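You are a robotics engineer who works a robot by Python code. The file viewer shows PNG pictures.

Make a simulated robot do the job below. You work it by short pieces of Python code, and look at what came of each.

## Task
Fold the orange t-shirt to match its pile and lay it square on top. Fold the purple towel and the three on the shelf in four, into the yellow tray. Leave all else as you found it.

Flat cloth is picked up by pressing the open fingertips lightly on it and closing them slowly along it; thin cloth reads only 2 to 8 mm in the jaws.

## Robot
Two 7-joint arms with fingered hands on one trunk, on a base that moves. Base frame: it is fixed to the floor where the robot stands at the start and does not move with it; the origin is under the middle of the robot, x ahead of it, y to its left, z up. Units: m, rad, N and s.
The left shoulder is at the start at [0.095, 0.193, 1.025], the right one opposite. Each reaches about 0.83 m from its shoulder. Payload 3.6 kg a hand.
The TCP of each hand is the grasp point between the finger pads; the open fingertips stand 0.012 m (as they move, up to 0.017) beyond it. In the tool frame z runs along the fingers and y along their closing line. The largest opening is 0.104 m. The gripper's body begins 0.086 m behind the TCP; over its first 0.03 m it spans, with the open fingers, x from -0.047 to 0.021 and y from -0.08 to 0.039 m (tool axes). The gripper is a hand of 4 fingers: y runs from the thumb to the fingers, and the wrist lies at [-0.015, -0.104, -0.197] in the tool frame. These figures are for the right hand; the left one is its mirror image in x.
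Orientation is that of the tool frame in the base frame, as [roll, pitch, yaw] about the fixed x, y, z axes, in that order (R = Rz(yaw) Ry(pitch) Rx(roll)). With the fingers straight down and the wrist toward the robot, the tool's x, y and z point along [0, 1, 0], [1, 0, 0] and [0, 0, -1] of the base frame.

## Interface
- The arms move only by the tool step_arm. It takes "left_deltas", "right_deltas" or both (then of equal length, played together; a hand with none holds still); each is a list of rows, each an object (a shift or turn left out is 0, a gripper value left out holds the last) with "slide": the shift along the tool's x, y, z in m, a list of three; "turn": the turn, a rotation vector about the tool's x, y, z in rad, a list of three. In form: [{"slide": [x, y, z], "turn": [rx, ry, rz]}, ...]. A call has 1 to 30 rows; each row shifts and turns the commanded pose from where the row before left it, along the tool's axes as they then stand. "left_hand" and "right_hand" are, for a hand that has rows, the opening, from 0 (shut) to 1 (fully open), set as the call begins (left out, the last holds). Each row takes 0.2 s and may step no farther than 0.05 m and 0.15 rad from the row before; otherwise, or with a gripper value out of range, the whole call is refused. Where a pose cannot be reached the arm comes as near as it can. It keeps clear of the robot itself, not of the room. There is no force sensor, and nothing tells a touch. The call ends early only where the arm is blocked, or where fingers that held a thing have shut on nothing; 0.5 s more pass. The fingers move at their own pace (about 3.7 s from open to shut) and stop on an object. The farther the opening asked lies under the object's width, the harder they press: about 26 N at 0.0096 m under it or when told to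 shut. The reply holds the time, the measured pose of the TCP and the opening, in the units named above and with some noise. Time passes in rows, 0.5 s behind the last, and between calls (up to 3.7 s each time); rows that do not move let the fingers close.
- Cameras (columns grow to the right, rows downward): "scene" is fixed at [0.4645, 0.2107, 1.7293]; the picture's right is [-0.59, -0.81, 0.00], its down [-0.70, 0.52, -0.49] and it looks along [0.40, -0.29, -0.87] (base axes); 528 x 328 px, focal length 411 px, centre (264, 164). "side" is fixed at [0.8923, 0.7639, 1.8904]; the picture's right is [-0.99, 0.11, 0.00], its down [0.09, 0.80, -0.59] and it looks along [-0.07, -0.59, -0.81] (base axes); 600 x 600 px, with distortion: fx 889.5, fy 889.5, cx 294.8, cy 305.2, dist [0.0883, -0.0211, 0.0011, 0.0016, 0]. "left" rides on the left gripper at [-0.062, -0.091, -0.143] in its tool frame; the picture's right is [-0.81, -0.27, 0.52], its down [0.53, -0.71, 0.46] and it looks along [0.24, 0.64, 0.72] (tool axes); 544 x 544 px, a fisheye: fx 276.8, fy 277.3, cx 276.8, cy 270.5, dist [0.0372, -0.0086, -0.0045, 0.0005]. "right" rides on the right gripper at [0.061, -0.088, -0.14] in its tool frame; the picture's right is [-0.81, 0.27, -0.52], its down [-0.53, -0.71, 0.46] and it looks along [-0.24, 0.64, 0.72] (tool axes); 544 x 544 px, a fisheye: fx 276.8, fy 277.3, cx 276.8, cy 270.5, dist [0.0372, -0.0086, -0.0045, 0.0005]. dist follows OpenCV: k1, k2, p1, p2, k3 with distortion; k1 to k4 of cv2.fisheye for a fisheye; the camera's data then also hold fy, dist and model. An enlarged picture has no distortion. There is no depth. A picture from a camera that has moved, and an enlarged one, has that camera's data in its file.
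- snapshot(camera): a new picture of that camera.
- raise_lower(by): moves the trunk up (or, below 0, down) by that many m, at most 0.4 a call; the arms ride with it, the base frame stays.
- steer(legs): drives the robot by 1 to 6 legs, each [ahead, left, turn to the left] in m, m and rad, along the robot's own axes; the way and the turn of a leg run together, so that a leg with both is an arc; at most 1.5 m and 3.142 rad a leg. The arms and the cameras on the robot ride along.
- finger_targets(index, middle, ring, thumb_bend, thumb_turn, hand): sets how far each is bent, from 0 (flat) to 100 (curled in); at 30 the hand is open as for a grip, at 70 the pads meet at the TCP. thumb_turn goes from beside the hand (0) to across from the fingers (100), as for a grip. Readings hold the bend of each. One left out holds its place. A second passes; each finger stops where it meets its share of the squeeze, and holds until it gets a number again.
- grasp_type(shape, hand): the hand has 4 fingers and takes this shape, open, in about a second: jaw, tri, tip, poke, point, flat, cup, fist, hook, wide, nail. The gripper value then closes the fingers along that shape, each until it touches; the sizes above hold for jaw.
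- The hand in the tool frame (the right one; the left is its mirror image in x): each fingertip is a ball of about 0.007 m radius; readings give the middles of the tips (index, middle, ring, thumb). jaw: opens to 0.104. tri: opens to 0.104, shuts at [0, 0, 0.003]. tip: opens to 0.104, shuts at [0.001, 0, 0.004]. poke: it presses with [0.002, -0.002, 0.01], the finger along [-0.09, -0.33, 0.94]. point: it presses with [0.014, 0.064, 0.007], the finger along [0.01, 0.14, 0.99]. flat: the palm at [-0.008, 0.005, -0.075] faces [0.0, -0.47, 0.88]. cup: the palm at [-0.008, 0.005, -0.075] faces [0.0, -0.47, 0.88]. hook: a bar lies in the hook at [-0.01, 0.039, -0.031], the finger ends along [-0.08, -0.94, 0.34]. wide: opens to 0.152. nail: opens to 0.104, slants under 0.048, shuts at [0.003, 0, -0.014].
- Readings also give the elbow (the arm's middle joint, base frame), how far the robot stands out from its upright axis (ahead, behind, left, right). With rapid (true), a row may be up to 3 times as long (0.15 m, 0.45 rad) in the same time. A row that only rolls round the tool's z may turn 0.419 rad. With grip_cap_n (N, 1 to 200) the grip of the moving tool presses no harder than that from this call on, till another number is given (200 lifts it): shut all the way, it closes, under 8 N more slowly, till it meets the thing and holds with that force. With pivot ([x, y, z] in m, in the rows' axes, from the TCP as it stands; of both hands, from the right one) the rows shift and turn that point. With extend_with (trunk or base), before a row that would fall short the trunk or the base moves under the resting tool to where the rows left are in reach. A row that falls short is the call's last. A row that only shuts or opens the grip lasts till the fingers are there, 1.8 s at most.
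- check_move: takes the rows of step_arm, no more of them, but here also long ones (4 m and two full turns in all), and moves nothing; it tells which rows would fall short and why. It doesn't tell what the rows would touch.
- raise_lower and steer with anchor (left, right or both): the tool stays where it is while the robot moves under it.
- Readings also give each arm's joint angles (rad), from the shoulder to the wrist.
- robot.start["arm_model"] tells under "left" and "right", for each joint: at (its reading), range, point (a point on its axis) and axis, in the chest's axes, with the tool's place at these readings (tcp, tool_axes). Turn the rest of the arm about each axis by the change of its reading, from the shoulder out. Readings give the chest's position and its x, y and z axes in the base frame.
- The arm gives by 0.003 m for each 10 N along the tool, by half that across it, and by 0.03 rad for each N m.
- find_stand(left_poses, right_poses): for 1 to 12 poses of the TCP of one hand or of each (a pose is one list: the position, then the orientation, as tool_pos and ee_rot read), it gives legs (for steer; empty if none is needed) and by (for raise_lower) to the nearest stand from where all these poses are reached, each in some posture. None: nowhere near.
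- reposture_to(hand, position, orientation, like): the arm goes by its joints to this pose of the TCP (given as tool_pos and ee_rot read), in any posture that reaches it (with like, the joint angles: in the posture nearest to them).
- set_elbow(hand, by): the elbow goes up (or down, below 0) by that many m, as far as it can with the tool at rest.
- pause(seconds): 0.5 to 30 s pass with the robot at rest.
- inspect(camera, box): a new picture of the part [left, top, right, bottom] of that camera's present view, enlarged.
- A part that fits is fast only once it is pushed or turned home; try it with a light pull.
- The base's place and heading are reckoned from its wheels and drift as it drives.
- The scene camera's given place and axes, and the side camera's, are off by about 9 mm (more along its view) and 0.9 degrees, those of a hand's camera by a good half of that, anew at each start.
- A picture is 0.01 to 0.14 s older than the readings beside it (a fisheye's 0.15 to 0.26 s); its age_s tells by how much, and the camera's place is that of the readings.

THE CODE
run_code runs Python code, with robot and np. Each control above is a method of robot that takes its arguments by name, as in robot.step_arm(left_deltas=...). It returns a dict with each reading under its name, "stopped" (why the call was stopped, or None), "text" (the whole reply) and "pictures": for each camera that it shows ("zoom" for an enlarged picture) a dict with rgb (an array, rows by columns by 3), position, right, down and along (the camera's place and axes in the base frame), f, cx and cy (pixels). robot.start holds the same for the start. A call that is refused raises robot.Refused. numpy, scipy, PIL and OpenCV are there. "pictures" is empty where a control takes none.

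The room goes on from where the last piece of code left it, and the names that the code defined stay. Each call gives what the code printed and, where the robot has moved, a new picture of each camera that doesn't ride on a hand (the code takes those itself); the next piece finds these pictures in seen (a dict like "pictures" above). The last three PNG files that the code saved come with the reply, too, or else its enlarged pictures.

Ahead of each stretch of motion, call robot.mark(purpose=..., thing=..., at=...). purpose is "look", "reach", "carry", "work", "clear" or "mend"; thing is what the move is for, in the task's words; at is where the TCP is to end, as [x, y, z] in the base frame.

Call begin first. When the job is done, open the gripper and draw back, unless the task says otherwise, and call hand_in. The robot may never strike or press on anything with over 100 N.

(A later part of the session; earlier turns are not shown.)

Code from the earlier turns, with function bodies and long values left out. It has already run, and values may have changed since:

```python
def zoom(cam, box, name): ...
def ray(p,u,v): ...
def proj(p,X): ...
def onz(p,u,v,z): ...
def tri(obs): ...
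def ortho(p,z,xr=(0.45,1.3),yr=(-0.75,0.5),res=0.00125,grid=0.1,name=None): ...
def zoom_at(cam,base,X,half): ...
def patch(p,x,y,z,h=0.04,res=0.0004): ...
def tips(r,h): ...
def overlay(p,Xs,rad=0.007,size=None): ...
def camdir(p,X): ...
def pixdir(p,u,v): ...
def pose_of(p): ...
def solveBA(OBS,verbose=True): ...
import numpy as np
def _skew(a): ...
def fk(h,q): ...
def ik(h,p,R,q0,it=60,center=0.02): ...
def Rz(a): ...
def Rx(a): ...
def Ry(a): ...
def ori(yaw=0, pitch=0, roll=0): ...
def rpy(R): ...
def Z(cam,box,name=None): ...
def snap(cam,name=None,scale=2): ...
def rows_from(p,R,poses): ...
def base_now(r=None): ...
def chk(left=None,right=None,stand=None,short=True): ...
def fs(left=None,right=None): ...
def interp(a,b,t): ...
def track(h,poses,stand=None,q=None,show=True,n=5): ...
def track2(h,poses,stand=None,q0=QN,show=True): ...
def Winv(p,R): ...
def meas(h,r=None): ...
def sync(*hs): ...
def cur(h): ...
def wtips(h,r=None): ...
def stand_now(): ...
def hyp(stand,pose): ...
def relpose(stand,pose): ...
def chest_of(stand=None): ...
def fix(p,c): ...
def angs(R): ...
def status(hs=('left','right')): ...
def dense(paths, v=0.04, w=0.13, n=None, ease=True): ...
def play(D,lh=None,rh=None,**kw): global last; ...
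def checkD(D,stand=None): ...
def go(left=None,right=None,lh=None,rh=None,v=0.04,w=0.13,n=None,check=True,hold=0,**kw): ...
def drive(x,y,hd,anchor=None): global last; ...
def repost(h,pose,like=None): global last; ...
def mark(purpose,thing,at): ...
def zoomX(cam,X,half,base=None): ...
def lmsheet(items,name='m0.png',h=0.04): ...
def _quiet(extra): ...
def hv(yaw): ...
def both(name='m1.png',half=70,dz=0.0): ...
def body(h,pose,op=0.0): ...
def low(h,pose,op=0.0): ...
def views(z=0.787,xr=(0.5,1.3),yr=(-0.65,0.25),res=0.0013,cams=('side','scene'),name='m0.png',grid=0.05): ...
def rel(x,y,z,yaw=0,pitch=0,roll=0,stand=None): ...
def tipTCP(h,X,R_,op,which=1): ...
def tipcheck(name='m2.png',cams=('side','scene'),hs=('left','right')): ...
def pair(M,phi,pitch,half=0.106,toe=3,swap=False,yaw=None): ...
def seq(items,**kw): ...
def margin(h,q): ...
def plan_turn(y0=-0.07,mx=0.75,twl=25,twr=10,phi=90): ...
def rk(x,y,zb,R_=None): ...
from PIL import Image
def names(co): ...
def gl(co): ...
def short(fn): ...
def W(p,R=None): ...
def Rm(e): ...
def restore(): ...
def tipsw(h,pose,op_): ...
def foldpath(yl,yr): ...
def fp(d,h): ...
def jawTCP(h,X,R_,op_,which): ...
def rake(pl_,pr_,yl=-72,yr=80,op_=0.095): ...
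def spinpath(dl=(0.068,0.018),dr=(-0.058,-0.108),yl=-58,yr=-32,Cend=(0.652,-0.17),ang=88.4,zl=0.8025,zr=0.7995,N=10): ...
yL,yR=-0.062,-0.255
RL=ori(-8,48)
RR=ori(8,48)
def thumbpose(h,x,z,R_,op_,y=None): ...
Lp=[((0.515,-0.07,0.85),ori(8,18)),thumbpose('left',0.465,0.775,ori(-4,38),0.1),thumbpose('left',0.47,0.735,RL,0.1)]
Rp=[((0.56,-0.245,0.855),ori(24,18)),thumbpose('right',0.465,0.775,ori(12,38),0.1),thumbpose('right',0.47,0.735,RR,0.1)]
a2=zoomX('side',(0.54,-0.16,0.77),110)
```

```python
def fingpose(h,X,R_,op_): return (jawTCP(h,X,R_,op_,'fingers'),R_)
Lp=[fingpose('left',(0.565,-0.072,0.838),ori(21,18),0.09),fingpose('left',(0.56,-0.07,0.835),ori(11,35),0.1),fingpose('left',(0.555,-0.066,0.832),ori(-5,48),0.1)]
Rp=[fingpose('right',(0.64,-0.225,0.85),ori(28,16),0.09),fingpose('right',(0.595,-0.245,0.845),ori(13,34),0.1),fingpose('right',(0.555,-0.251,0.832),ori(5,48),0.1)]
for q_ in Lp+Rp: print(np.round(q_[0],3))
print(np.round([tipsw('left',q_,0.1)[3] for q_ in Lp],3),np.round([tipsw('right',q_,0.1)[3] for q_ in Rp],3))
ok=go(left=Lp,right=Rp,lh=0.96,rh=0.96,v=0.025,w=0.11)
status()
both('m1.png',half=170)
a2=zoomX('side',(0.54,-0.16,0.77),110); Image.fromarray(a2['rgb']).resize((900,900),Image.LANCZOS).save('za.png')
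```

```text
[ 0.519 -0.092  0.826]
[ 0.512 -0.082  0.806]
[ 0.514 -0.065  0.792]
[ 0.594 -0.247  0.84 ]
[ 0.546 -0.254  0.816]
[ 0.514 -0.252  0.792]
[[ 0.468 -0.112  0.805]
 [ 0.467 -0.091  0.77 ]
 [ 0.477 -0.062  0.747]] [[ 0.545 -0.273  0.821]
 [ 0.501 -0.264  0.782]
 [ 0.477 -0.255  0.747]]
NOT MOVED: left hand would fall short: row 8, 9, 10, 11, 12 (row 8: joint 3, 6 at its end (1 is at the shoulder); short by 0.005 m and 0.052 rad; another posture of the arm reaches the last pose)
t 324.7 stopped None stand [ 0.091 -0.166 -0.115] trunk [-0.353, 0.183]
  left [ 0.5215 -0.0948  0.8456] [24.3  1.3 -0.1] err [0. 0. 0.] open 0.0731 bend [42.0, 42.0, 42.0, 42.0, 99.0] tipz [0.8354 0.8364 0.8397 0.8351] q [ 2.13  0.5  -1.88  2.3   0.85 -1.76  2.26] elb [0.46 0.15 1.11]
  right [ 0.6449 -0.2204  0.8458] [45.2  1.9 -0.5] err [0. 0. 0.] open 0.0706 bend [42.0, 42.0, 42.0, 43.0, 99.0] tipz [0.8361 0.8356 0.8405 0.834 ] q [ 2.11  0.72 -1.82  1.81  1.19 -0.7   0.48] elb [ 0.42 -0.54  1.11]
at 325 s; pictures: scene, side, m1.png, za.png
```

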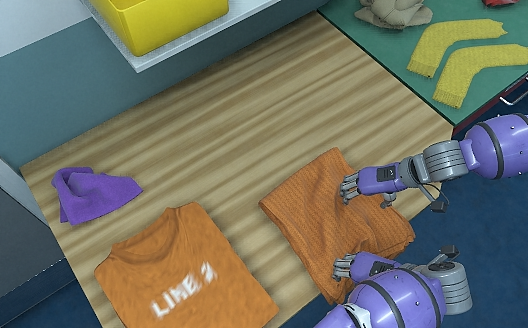

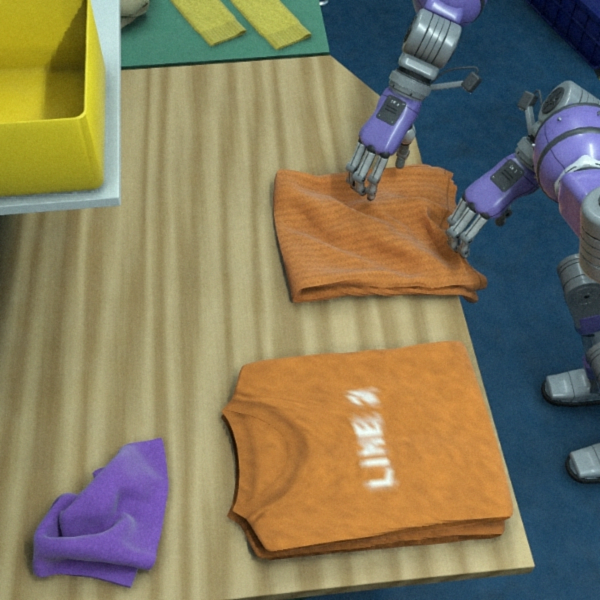

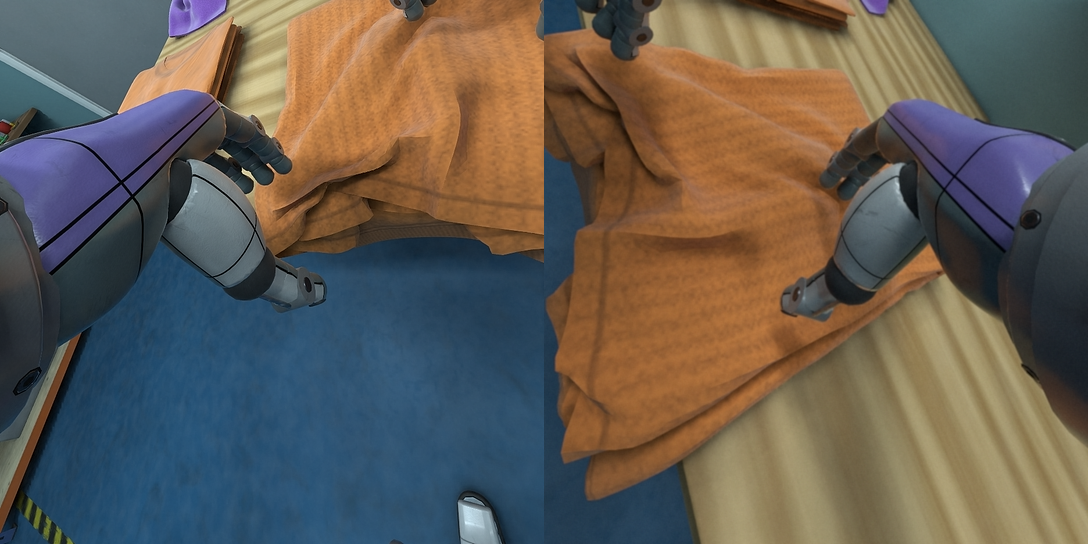

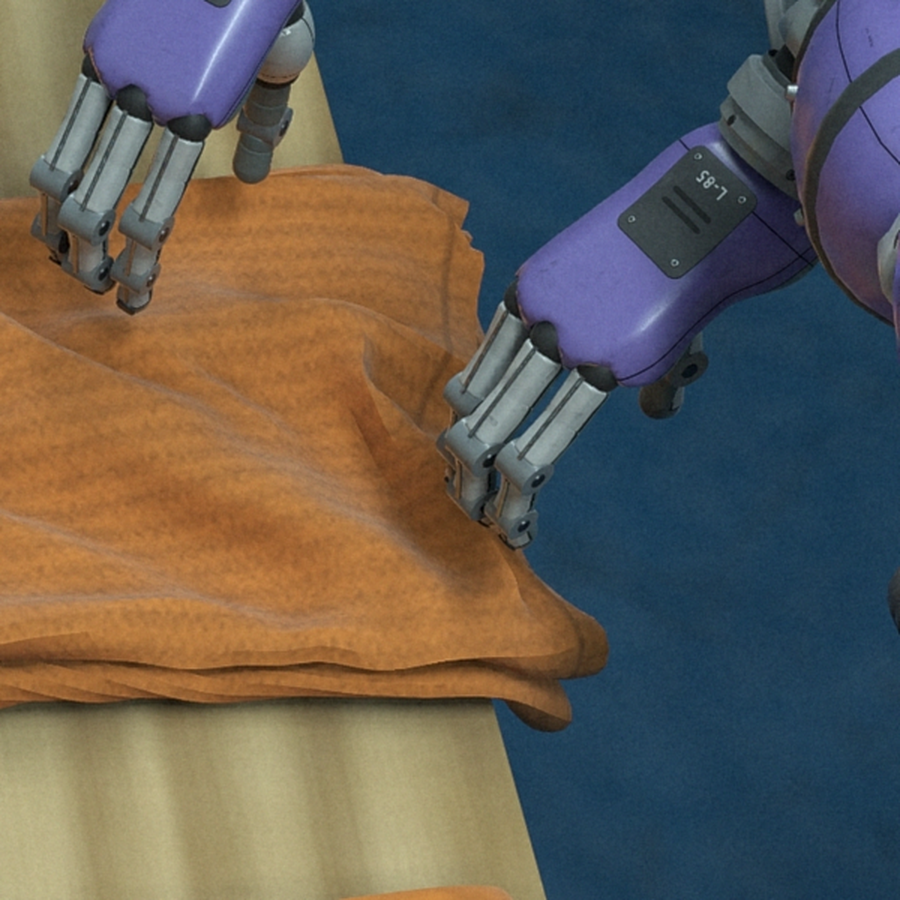

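```python
fin=[thumbpose('left',0.535,0.73,ori(-5,50),0.1),((0.54,-0.062,0.785),ori(-5,48)),((0.57,-0.062,0.87),ori(-8,35)),((0.63,-0.062,0.98),ori(-8,20)),((0.68,-0.062,1.12),ori(-8,10))]
track2('left',[cur('left')]+Lp+fin)
finR=[thumbpose('right',0.535,0.73,ori(5,50),0.1),((0.54,-0.255,0.785),ori(5,48))]
track2('right',[cur('right')]+Rp+finR)
for j in robot.start['arm_model']['left']['joints'] if 'joints' in robot.start['arm_model']['left'] else []: print(j['range'])
print(chk(right=Rp+finR))
for yy in [(15,5,-12),(20,0,-20),(24,15,5)]:
    Lq=[fingpose('left',(0.58,-0.072,0.838),ori(yy[0],18),0.09),fingpose('left',(0.575,-0.07,0.835),ori(yy[1],35),0.1),fingpose('left',(0.56,-0.066,0.832),ori(yy[2],45),0.1)]
    print(yy,chk(left=Lq))
```

```text
left [ 0.52 -0.09  0.85] err 0.000 [ 1.8   0.54 -1.57  2.3   0.67 -1.97  2.03] elbow [0.44 0.16 1.03] wrist [ 0.42 -0.13  1.04]
left [ 0.52 -0.09  0.83] err 0.000 [ 2.07  0.35 -2.1   2.34  0.53 -1.98  2.43] elbow [0.47 0.11 1.09] wrist [ 0.36 -0.14  0.98]
left [ 0.51 -0.08  0.81] err 0.032 [ 2.21  0.08 -2.54  2.33  0.38 -1.98  2.76] elbow [0.48 0.03 1.12] wrist [ 0.33 -0.11  0.92]
left [ 0.51 -0.06  0.79] err 0.113 [ 0.67  0.83 -1.21  2.26 -1.12 -1.19  1.61] elbow [0.21 0.24 0.89] wrist [ 0.3  -0.03  0.85]
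left [ 0.57 -0.07  0.78] err 0.000 [ 0.55  0.67 -0.9   2.08 -1.14 -0.9   1.58] elbow [0.19 0.2  0.86] wrist [ 0.35 -0.03  0.82]
left [ 0.54 -0.06  0.78] err 0.000 [ 0.36  0.63 -0.75  2.2  -1.12 -0.83  1.44] elbow [0.14 0.19 0.86] wrist [ 0.33 -0.03  0.84]
left [ 0.57 -0.06  0.87] err 0.000 [ 0.65  0.64 -0.63  2.46 -0.28 -1.15  0.85] elbow [0.22 0.2  0.86] wrist [ 0.38 -0.02  0.97]
left [ 0.63 -0.06  0.98] err 0.000 [ 1.32  0.54 -0.59  2.29  0.39 -1.69  0.73] elbow [0.38 0.17 0.94] wrist [ 0.47 -0.02  1.13]
left [ 0.68 -0.06  1.12] err 0.000 [ 2.04  0.56 -0.86  1.8   0.94 -1.73  0.79] elbow [0.45 0.18 1.12] wrist [ 0.55 -0.03  1.3 ]
right [ 0.64 -0.22  0.85] err 0.000 [ 1.63  0.7  -1.19  1.81  1.05 -1.05  0.26] elbow [ 0.4  -0.54  1.01] wrist [ 0.58 -0.31  1.04]
right [ 0.59 -0.25  0.84] err 0.000 [ 1.27  0.89 -1.03  2.23  0.45 -1.02  0.8 ] elbow [ 0.33 -0.58  0.97] wrist [ 0.46 -0.33  1.  ]
right [ 0.55 -0.25  0.82] err 0.000 [ 0.69  0.8  -0.89  2.38 -0.44 -1.04  1.13] elbow [ 0.22 -0.57  0.89] wrist [ 0.36 -0.31  0.92]
right [ 0.51 -0.25  0.79] err 0.000 [ 0.28  0.57 -0.75  2.25 -1.18 -0.84  1.38] elbow [ 0.12 -0.51  0.85] wrist [ 0.3  -0.29  0.85]
right [ 0.57 -0.25  0.78] err 0.000 [ 0.37  0.46 -0.66  2.07 -1.17 -0.69  1.41] elbow [ 0.14 -0.48  0.83] wrist [ 0.35 -0.29  0.82]
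right [ 0.54 -0.26  0.78] err 0.000 [ 0.26  0.47 -0.62  2.19 -1.12 -0.7   1.31] elbow [ 0.11 -0.48  0.84] wrist [ 0.33 -0.29  0.84]
every row is in reach
(15, 5, -12) every row is in reach
(20, 0, -20) every row is in reach
(24, 15, 5) left hand would fall short: row 3 (row 3: joint 3, 6 at its end (1 is at the shoulder); short by 0.022 m and 0.244 rad; another posture of the arm reaches the last pose)
at 325 s; pictures: scene, side
```

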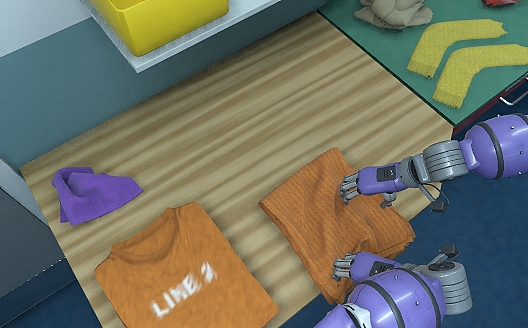

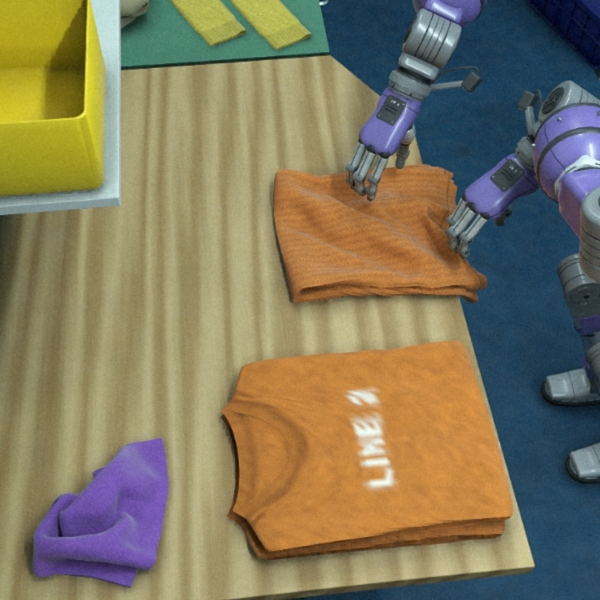

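```python
Lq=[fingpose('left',(0.58,-0.072,0.838),ori(15,18),0.09),fingpose('left',(0.575,-0.07,0.835),ori(3,35),0.1),fingpose('left',(0.56,-0.068,0.832),ori(-12,46),0.1)]
Rq=[fingpose('right',(0.64,-0.225,0.85),ori(28,16),0.09),fingpose('right',(0.595,-0.245,0.845),ori(16,34),0.1),fingpose('right',(0.56,-0.249,0.832),ori(12,46),0.1)]
def finp(h):
    s=-1 if h=='left' else 1; y=yL if h=='left' else yR
    return [thumbpose(h,0.49,0.728,ori(12*s,50),0.1),thumbpose(h,0.535,0.728,ori(12*s,50),0.1),((0.54,y,0.785),ori(12*s,48)),((0.575,y,0.86),ori(12*s,36)),((0.64,y,0.96),ori(12*s,22)),((0.70,y,1.06),ori(12*s,12)),((0.72,y,1.15),ori(12*s,8))]
print(chk(left=Lq+finp('left'),right=Rq+finp('right')))
from itertools import chain
print(chk(left=dense('left',Lq+finp('left')) if False else Lq+finp('left')))
```

```text
every row is in reach
every row is in reach
at 325 s; pictures: scene, side
```

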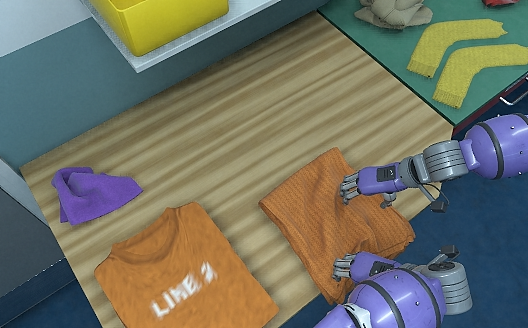

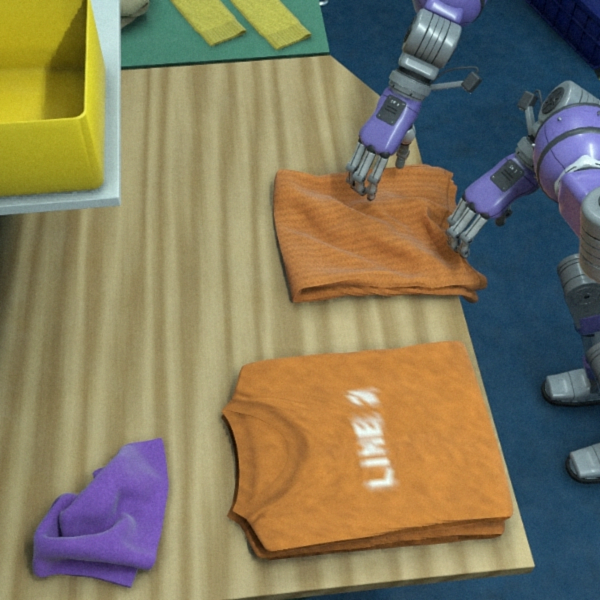

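```python
ok=go(left=Lq,right=Rq,lh=0.96,rh=0.96,v=0.025,w=0.11)
status()
both('m1.png',half=170)
a2=zoomX('side',(0.54,-0.16,0.77),110); Image.fromarray(a2['rgb']).resize((900,900),Image.LANCZOS).save('za.png')
```

```text
t 327.5 stopped None stand [ 0.09  -0.166 -0.229] trunk [-0.353, 0.183]
  left [ 0.5174 -0.0621  0.7932] [-12.3  46.    0.3] err [-0.5 -0.5 -0.6] open 0.0959 bend [32.0, 32.0, 31.0, 33.0, 97.0] tipz [0.825  0.8243 0.8276 0.7427] q [ 1.86  0.65 -2.56  2.29 -0.79 -1.77  2.18] elb [0.41 0.2  1.03]
  right [ 0.5175 -0.2554  0.7934] [11.9 45.8  0.2] err [-0.4 -0.  -0.4] open 0.0941 bend [32.0, 32.0, 31.0, 35.0, 98.0] tipz [0.8251 0.8249 0.8265 0.7431] q [ 1.19  0.92 -1.75  2.28 -0.98 -1.33  1.79] elb [ 0.29 -0.59  0.95]
at 327 s; pictures: scene, side, m1.png, za.png
```

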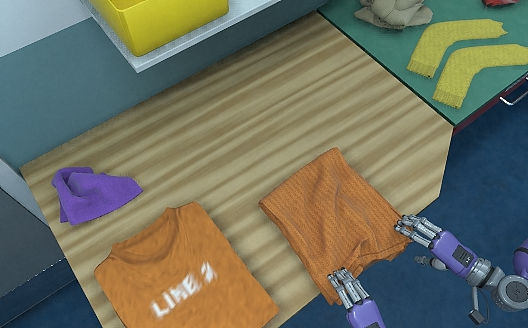

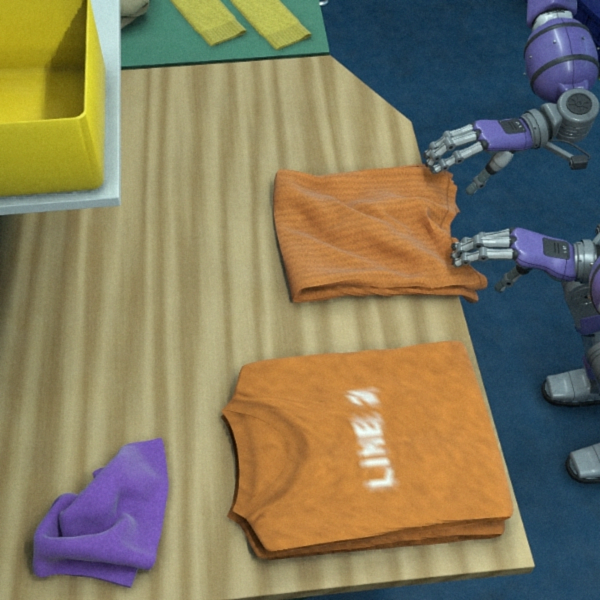

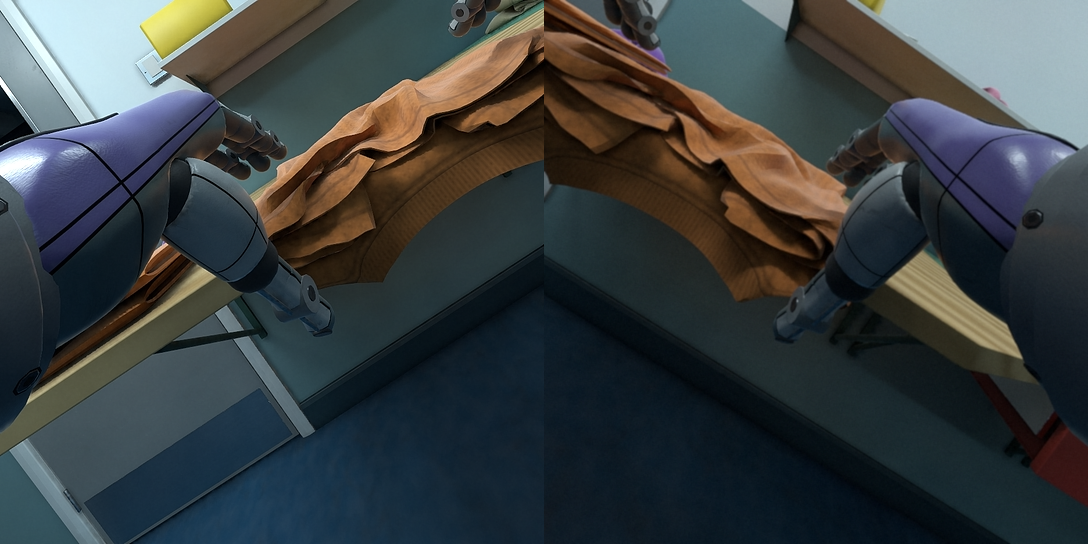

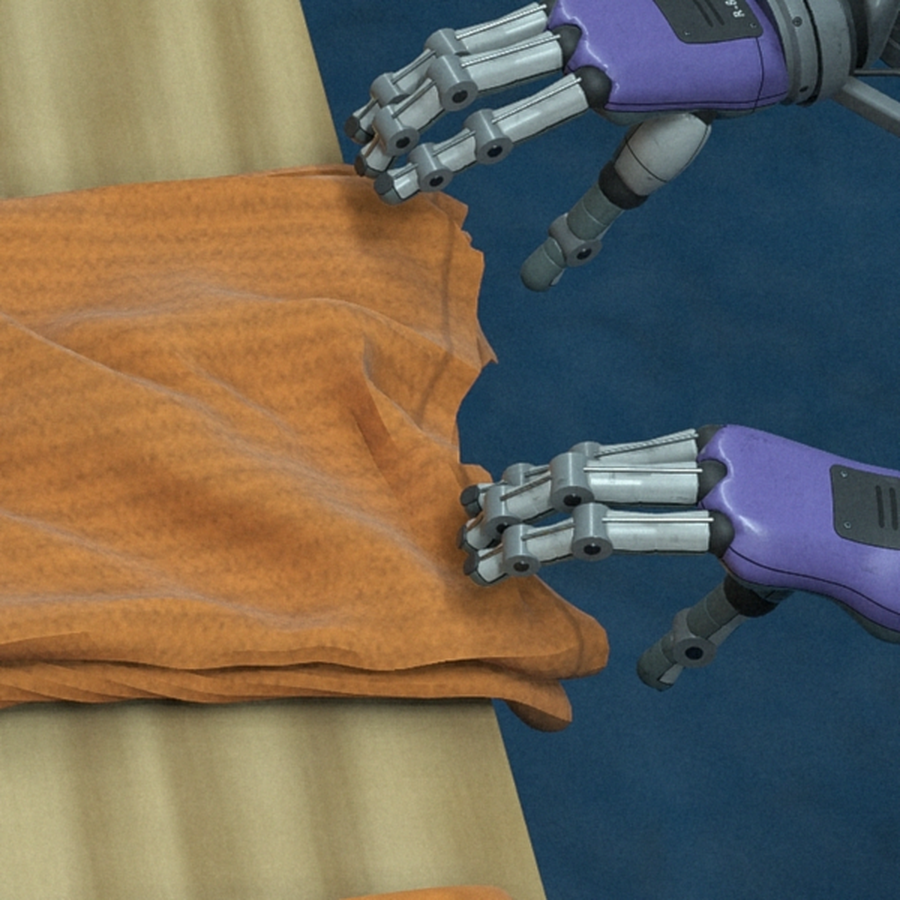

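```python
cL=zoomX('left',(0.54,-0.15,0.765),150); cR=zoomX('right',(0.54,-0.17,0.765),150)
Image.fromarray(cL['rgb']).resize((1088,1088),Image.LANCZOS).save('za.png'); Image.fromarray(cR['rgb']).resize((1088,1088),Image.LANCZOS).save('zb.png')
```

```text
at 327 s; pictures: za.png, zb.png
```

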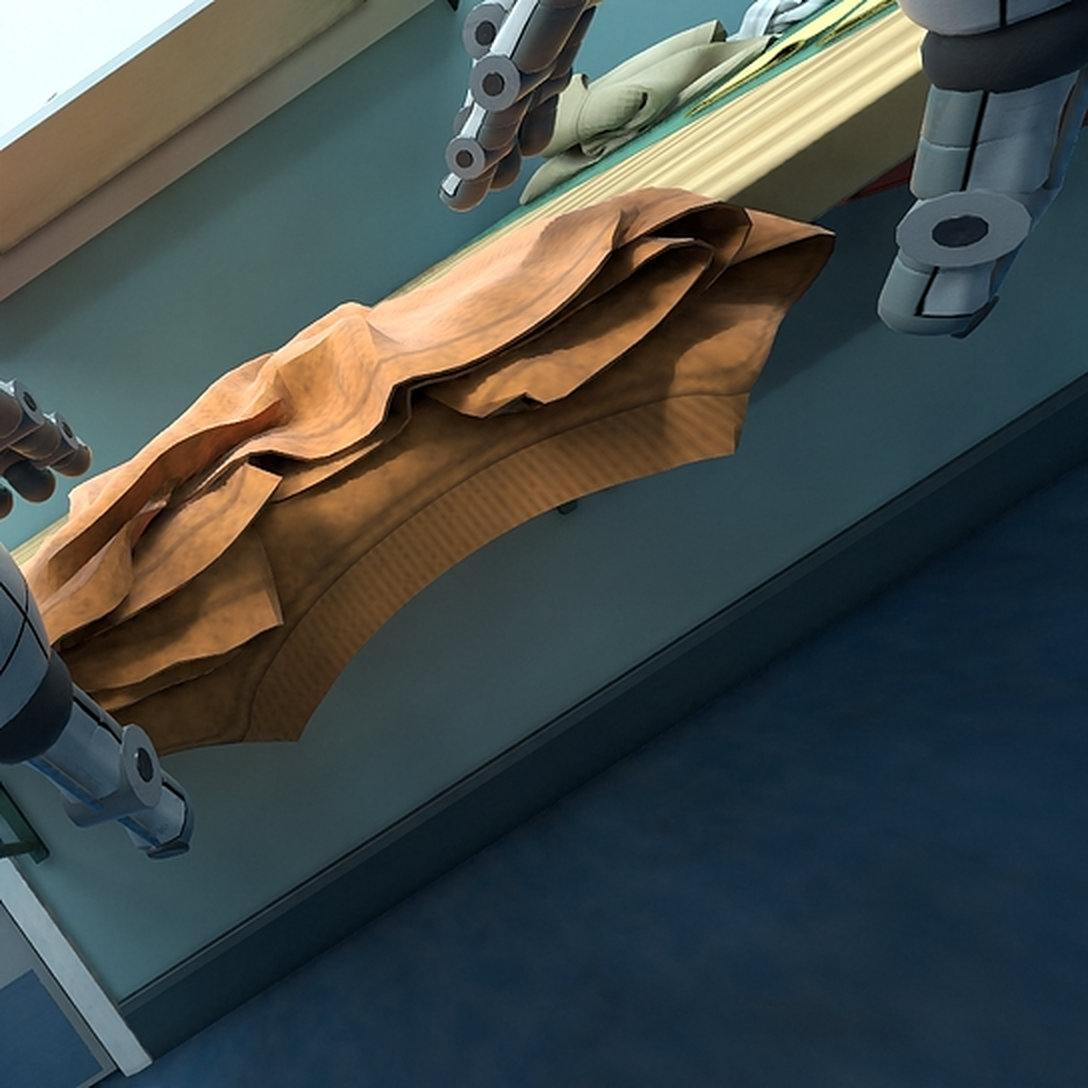

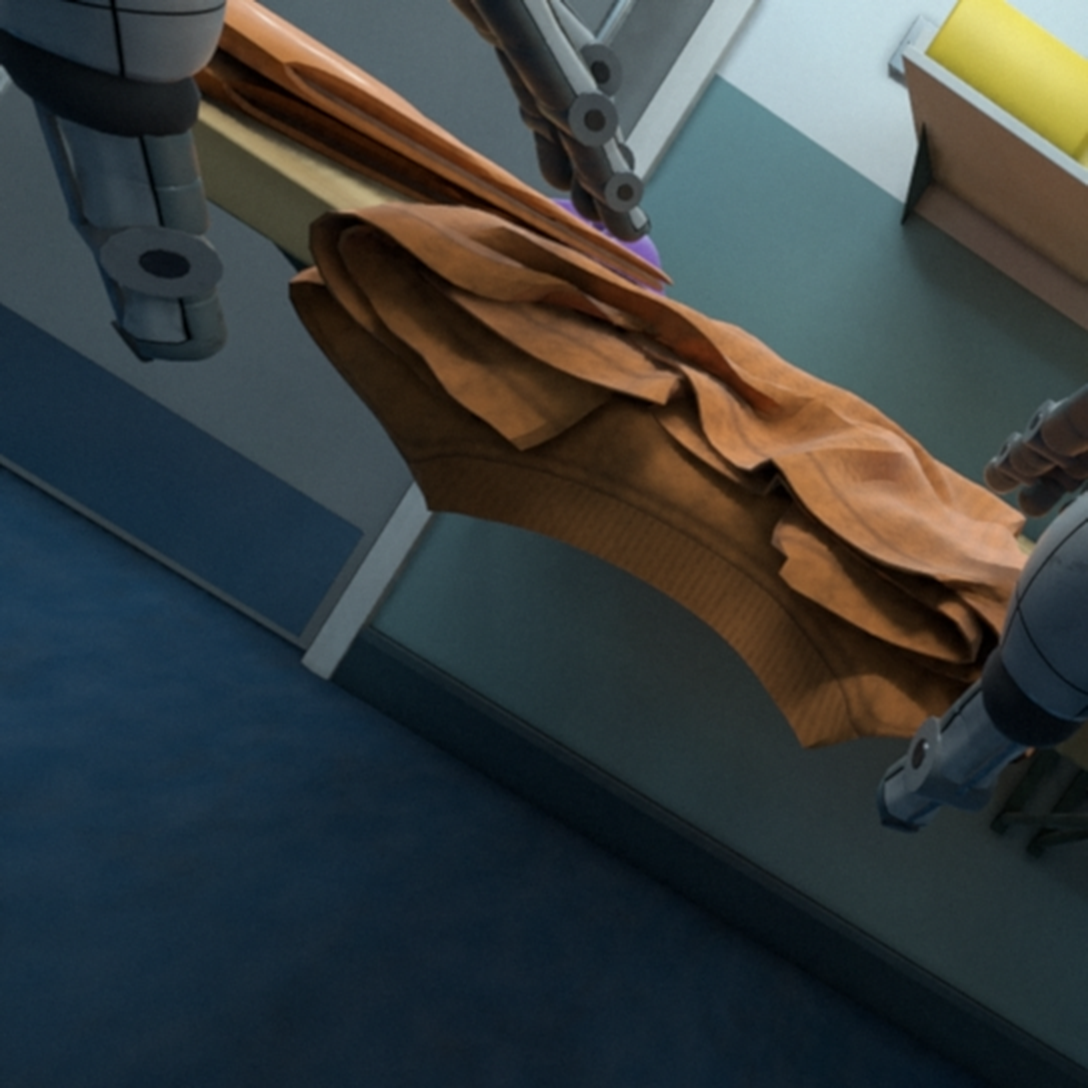

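```python
pts={'collar tip L':((300,741),(430,511)),'collar base L':((243,741),(412,468)),'collar tip R':((735,455),(805,747)),'collar base R':((749,394),(860,737)),'flap L end':((281,625),(523,449)),'inner kink':((280,478),(665,403)),'flap R end':((482,417),(780,572))}
for k,(u,v) in pts.items():
    X,e=tri([(cL,u[0]/2,u[1]/2),(cR,v[0]/2,v[1]/2)]); print(k,np.round(X,3),round(e[0],4))
print('shoulder L',tri([(cR,291/2,285/2),(a2,562/1.5,728/1.5)]))
print('hem L',tri([(cR,312/2,228/2),(a2,606/1.5,662/1.5)]))
print('hem R',tri([(cL,748/2,215/2),(a2,468/1.5,205/1.5)]))
for y in (-0.29,-0.30):
    o_,d_=ray(cL,835/2,235/2); t_=(y-o_[1])/d_[1]; print('shoulder R',np.round(o_+t_*d_,3))
```

```text
collar tip L [ 0.533 -0.088  0.715] 0.0003
collar base L [ 0.538 -0.072  0.722] 0.0002
collar tip R [ 0.514 -0.235  0.727] 0.0003
collar base R [ 0.514 -0.248  0.739] 0.0001
flap L end [ 0.532 -0.104  0.751] 0.0002
inner kink [ 0.54  -0.131  0.788] 0.0001
flap R end [ 0.539 -0.195  0.765] 0.0033
shoulder L (array([ 0.52282914, -0.02686505,  0.75899904]), [0.001517653977023942, 0.0015176539770238222])
hem L (array([ 0.50692609, -0.04025745,  0.78154142]), [0.0010748580583150639, 0.0010748580583149724])
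hem R (array([ 0.51333374, -0.27621244,  0.78373136]), [0.003911701068978867, 0.003911701068978894])
shoulder R [ 0.514 -0.29   0.763]
shoulder R [ 0.523 -0.3    0.76 ]
at 327 s; pictures: none, as the robot has not moved
```

```python
yL,yR=-0.053,-0.260
def scoop(h,pt=68,yw=12):
    s=-1 if h=='left' else 1
    R_=ori(yw*s,pt)
    if h=='left': P_=[(0.485,0.728,0.1),(0.52,0.718,0.1),(0.558,0.714,0.1),(0.553,0.733,0.084),(0.542,0.752,0.068),(0.534,0.767,0.052)]
    else: P_=[(0.48,0.735,0.1),(0.51,0.726,0.1),(0.546,0.721,0.1),(0.544,0.738,0.084),(0.539,0.754,0.068),(0.535,0.768,0.052)]
    out=[thumbpose(h,x,z,R_ if i else ori(yw*s,pt-8),o_) for i,(x,z,o_) in enumerate(P_)]
    return out
for pt in (68,62):
  for yw in (12,18):
    print(pt,yw,chk(left=scoop('left',pt,yw),right=scoop('right',pt,yw))[:300])
track2('left',scoop('left'),q0=np.array([0.55,0.67,-0.9,2.08,-1.14,-0.9,1.58]))
```

```text
68 12 every row is in reach
68 18 every row is in reach
62 12 every row is in reach
62 18 every row is in reach
left [ 0.51 -0.06  0.78] err 0.000 [ 0.38  0.79 -0.92  2.07 -1.64 -0.89  2.  ] elbow [0.15 0.23 0.88] wrist [0.3  0.   0.79]
left [ 0.54 -0.06  0.77] err 0.000 [ 0.52  0.75 -1.02  1.88 -1.8  -1.01  2.21] elbow [0.18 0.22 0.87] wrist [0.32 0.   0.75]
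left [ 0.58 -0.06  0.77] err 0.000 [ 0.65  0.72 -1.07  1.79 -1.74 -0.99  2.23] elbow [0.21 0.21 0.87] wrist [0.36 0.   0.75]
left [ 0.57 -0.06  0.78] err 0.000 [ 0.64  0.75 -1.08  1.85 -1.71 -1.    2.19] elbow [0.21 0.22 0.88] wrist [0.35 0.   0.76]
left [ 0.55 -0.06  0.79] err 0.000 [ 0.6   0.78 -1.06  1.92 -1.7  -1.    2.15] elbow [0.2  0.23 0.88] wrist [0.34 0.01 0.77]
left [ 0.54 -0.06  0.8 ] err 0.000 [ 0.56  0.8  -1.04  1.97 -1.71 -1.    2.13] elbow [0.19 0.23 0.89] wrist [0.33 0.01 0.78]
at 327 s; pictures: scene, side
```

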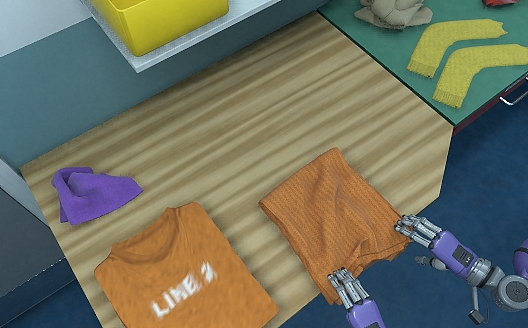

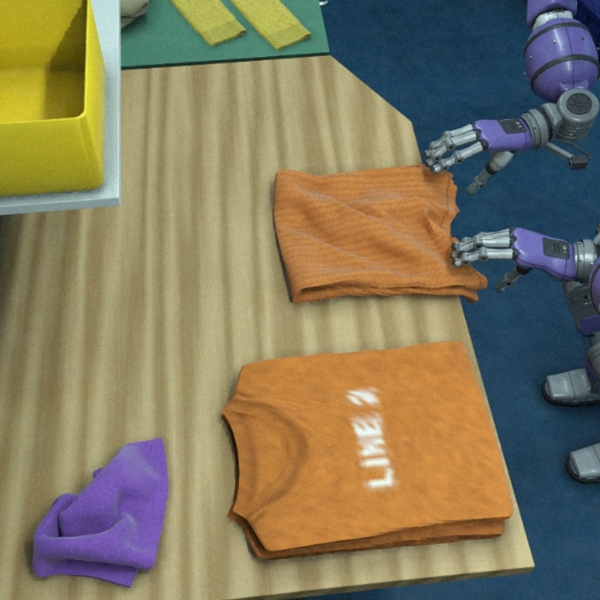

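```python
SL=scoop('left',68,12); SR=scoop('right',68,12)
SL[2]=thumbpose('left',0.553,0.714,SL[2][1],0.1); SL[3]=thumbpose('left',0.550,0.733,SL[2][1],0.084)
ok=go(left=SL[:3],right=SR[:3],v=0.014,w=0.08,lh=0.97,rh=0.97)
status()
both('m1.png',half=130)
```

```text
t 329.6 stopped None stand [ 0.09  -0.166 -0.115] trunk [-0.353, 0.183]
  left [ 0.5714 -0.057   0.7685] [-11.4  67.8  -0.5] err [-0.1 -0.1 -0.4] open 0.0959 bend [32.0, 32.0, 31.0, 33.0, 97.0] tipz [0.8131 0.8123 0.8149 0.7064] q [ 1.41  0.72 -2.11  1.8  -1.28 -1.61  2.26] elb [0.35 0.21 0.94]
  right [ 0.564  -0.2558  0.7752] [12.6 67.7 -0.5] err [-0.5  0.3 -0.7] open 0.101 bend [32.0, 31.0, 31.0, 30.0, 97.0] tipz [0.8199 0.8207 0.8209 0.7132] q [ 1.14  0.76 -1.75  1.84 -1.43 -1.41  2.15] elb [ 0.3  -0.55  0.92]
at 330 s; pictures: scene, side, m1.png
```

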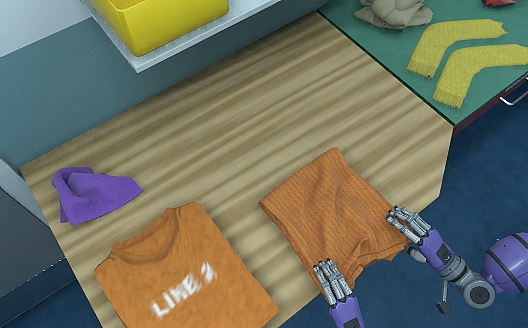

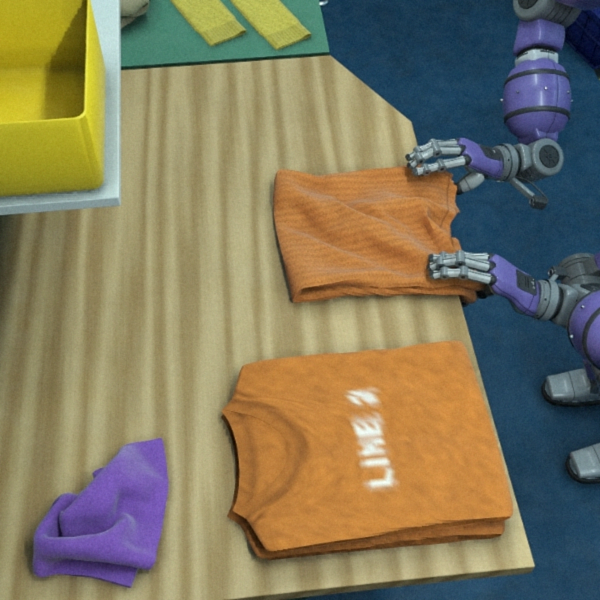

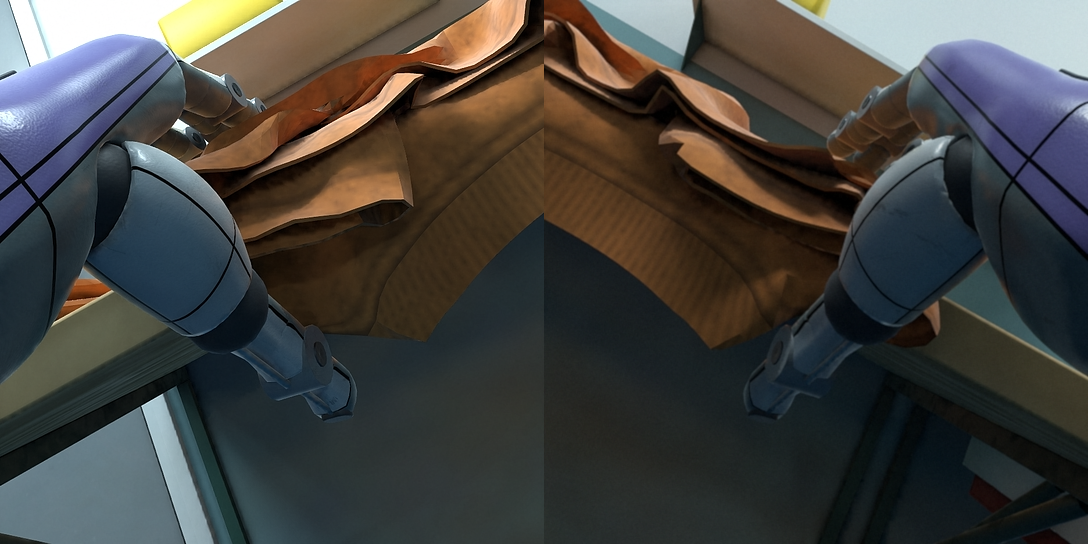

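```python
ok=go(left=SL[3:],right=SR[3:],n=9,lh=0.5,rh=0.5)
status()
both('m1.png',half=130)
a2=zoomX('side',(0.54,-0.16,0.77),110); Image.fromarray(a2['rgb']).resize((900,900),Image.LANCZOS).save('za.png')
```

```text
t 332.0 stopped None stand [ 0.09  -0.166 -0.115] trunk [-0.353, 0.183]
  left [ 0.544  -0.0549  0.7998] [-12.   68.    0.2] err [0.3 0.2 0.2] open 0.0277 bend [62.0, 59.0, 64.0, 60.0, 100.0] tipz [0.8088 0.8113 0.8068 0.7737] q [ 1.38  0.81 -2.07  1.98 -1.35 -1.6   2.14] elb [0.33 0.24 0.95]
  right [ 0.5445 -0.258   0.8003] [12.6 67.7 -0.6] err [-0.2 -0.1 -0.3] open 0.0517 bend [50.0, 50.0, 50.0, 51.0, 100.0] tipz [0.8218 0.8227 0.8242 0.7607] q [ 1.13  0.83 -1.75  1.98 -1.44 -1.42  2.06] elb [ 0.3  -0.57  0.92]
at 332 s; pictures: scene, side, m1.png, za.png
```

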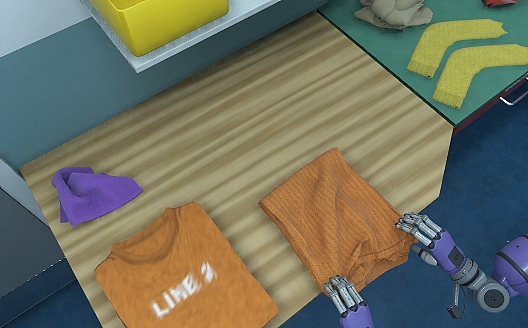

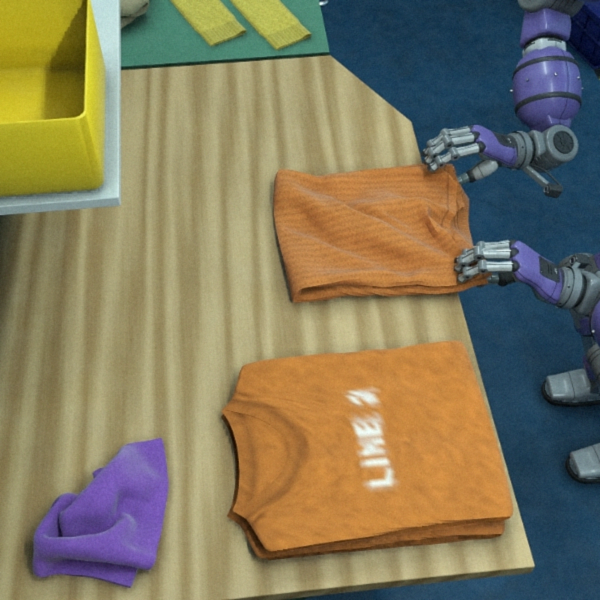

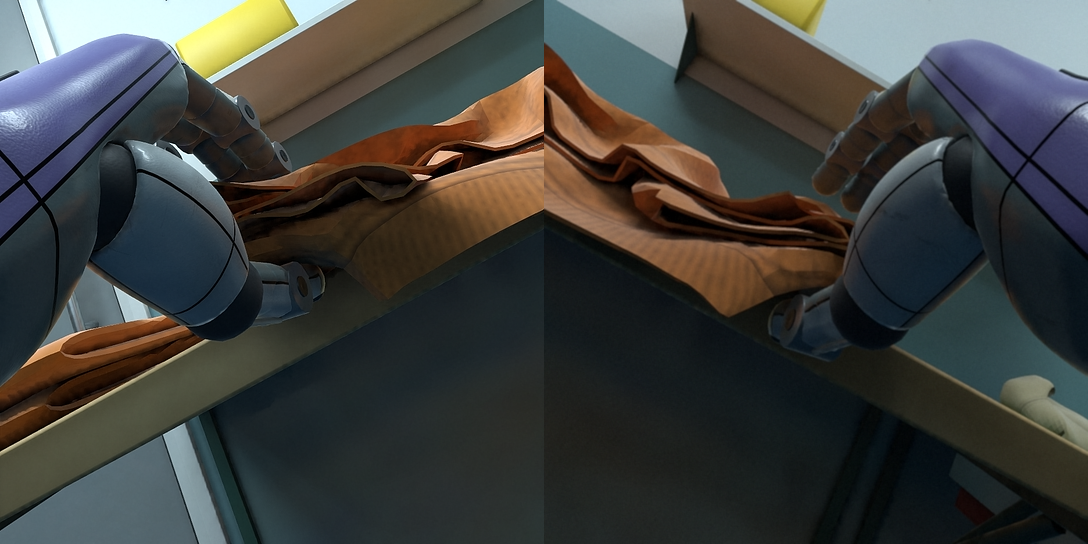

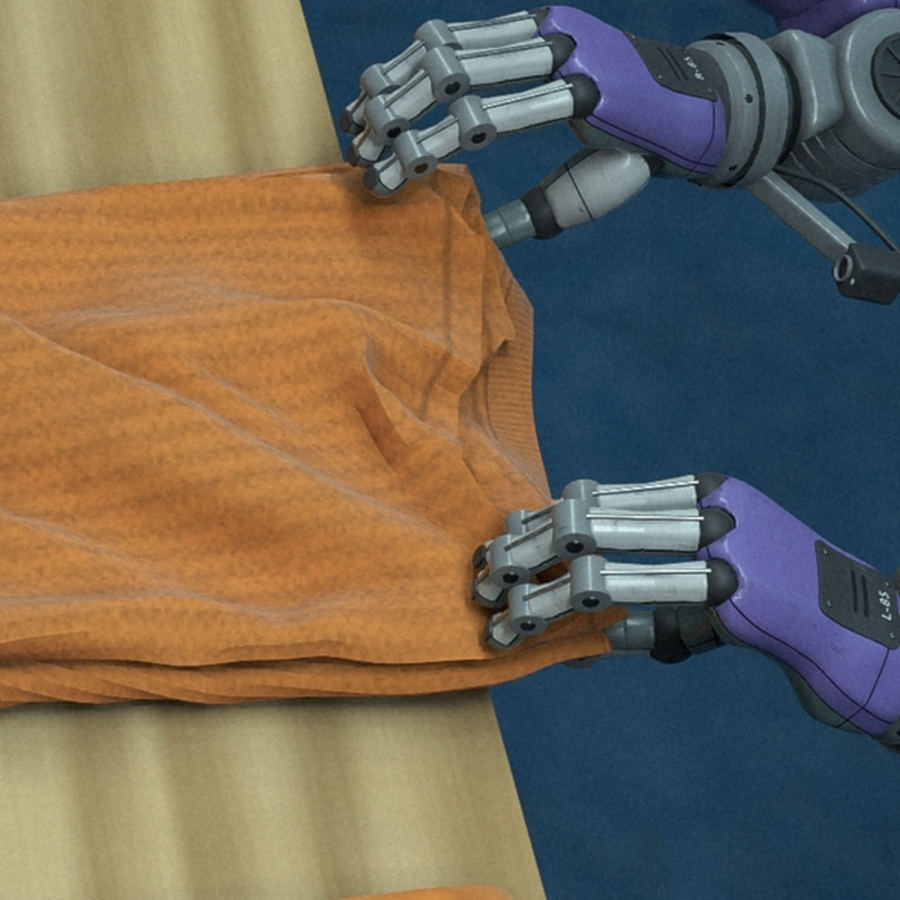

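```python
ok=go(left=[((0.541,-0.055,0.796),ori(-12,66))],right=[((0.542,-0.258,0.795),ori(12,66))],n=8,lh=0,rh=0,hold=2)
status()
mark('carry','orange t-shirt',(0.87,0.31,0.84))
def two(x,z,pt,dy=0,yw=12,sp=0.2035): 
    yc=-0.1565+dy
    return ((x,yc+sp/2,z),ori(-yw,pt)),((x,yc-sp/2,z),ori(yw,pt))
sg=[two(0.552,0.83,58),two(0.585,0.885,44)]
ok=go(left=[s[0] for s in sg],right=[s[1] for s in sg],v=0.016,w=0.09)
status()
both('m1.png',half=170)
```

```text
t 334.6 stopped None stand [ 0.09  -0.166 -0.115] trunk [-0.353, 0.183]
  left [ 0.5406 -0.0553  0.7966] [-11.8  66.2  -0.1] err [-0.4 -0.3  0.6] open 0.0065 bend [66.0, 68.0, 70.0, 68.0, 100.0] tipz [0.7984 0.7984 0.7949 0.7841] q [ 1.38  0.82 -2.07  2.   -1.33 -1.59  2.13] elb [0.33 0.24 0.95]
  right [ 0.5416 -0.2579  0.7951] [12.  65.8  0.1] err [-0.4  0.1  0.1] open 0.0 bend [67.0, 70.0, 71.0, 70.0, 100.0] tipz [0.7906 0.7909 0.7885 0.7736] q [ 1.13  0.83 -1.75  2.   -1.41 -1.4   2.06] elb [ 0.29 -0.57  0.92]
t 336.8 stopped None stand [ 0.09  -0.166 -0.115] trunk [-0.353, 0.183]
  left [ 0.585  -0.0552  0.885 ] [-12.   44.    0.2] err [ 0.  -0.4  0. ] open 0.0052 bend [66.0, 67.0, 70.0, 68.0, 100.0] tipz [0.8832 0.8831 0.8819 0.873 ] q [ 1.75  1.01 -1.9   2.42 -0.53 -1.28  1.78] elb [0.34 0.28 1.04]
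  right [ 0.5849 -0.2574  0.885 ] [11.9 43.7  0.2] err [-0.1  0.8  0. ] open 0.0 bend [68.0, 70.0, 71.0, 70.0, 100.0] tipz [0.8761 0.8783 0.8777 0.8651] q [ 1.47  0.97 -1.58  2.41 -0.52 -1.25  1.61] elb [ 0.33 -0.6   1.  ]
at 337 s; pictures: scene, side, m1.png
```

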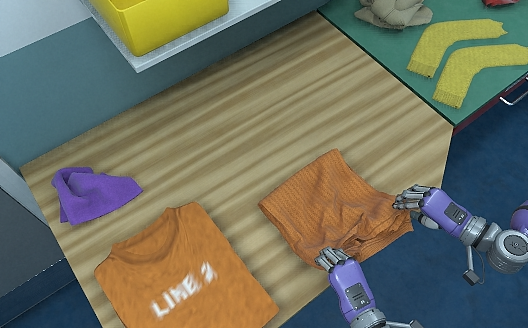

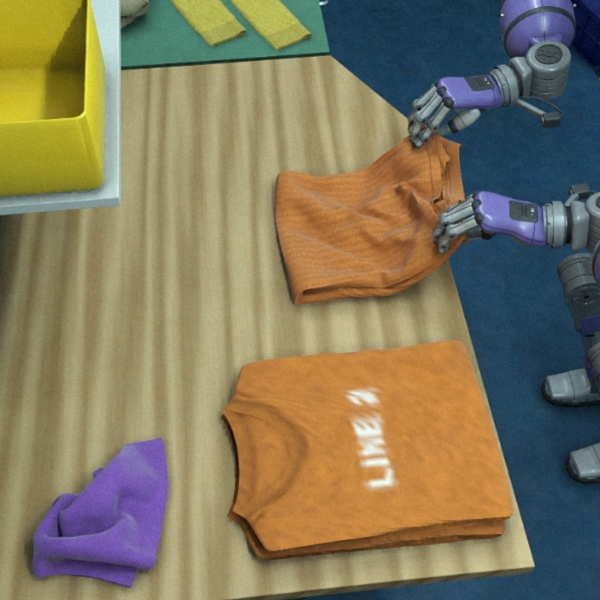

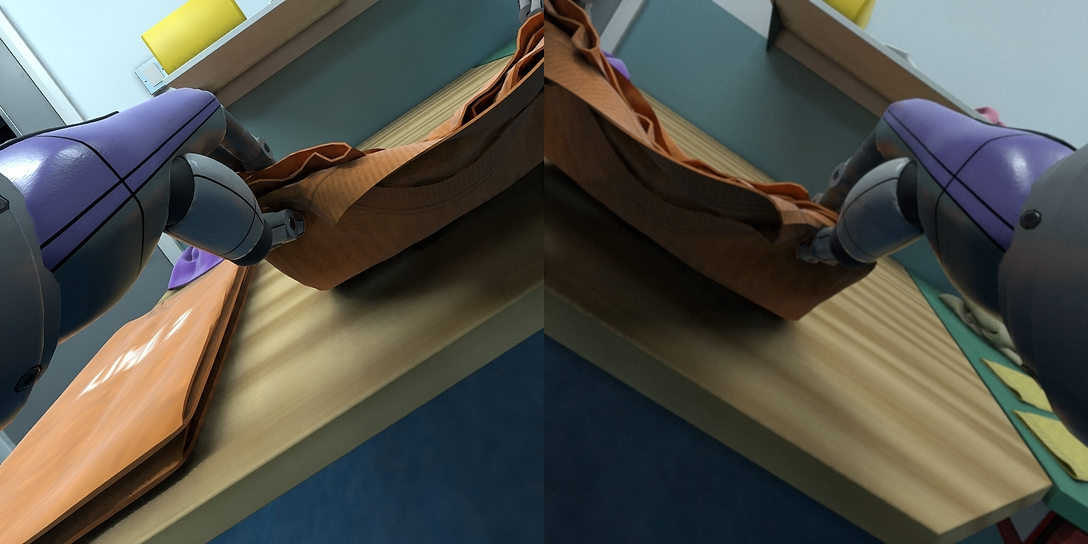

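```python
sg=[two(0.64,0.96,28),two(0.685,1.04,15),two(0.67,1.10,8),two(0.63,1.135,4)]
ok=go(left=[s[0] for s in sg],right=[s[1] for s in sg],v=0.022,w=0.09)
status()
o=views(0.812,(0.52,0.98),(0.02,0.42),0.0005,name='v.png')
both('m1.png',half=260)
```

```text
t 340.5 stopped None stand [ 0.09  -0.166 -0.229] trunk [-0.353, 0.183]
  left [ 0.6298 -0.0549  1.135 ] [-12.   4.  -0.] err [-0.2 -0.1  0. ] open 0.005 bend [66.0, 68.0, 70.0, 68.0, 100.0] tipz [1.1246 1.1258 1.1282 1.1262] q [ 2.65  0.78 -1.57  1.86  1.48 -1.37  0.92] elb [0.38 0.22 1.24]
  right [ 0.6307 -0.2577  1.1345] [11.9  4.   0.2] err [ 0.7  0.5 -0.5] open 0.0 bend [68.0, 70.0, 71.0, 70.0, 100.0] tipz [1.1227 1.1235 1.1262 1.1217] q [ 2.36  0.69 -1.2   1.85  1.31 -1.61  0.92] elb [ 0.42 -0.54  1.19]
at 342 s; pictures: scene, side, v.png, m1.png
```

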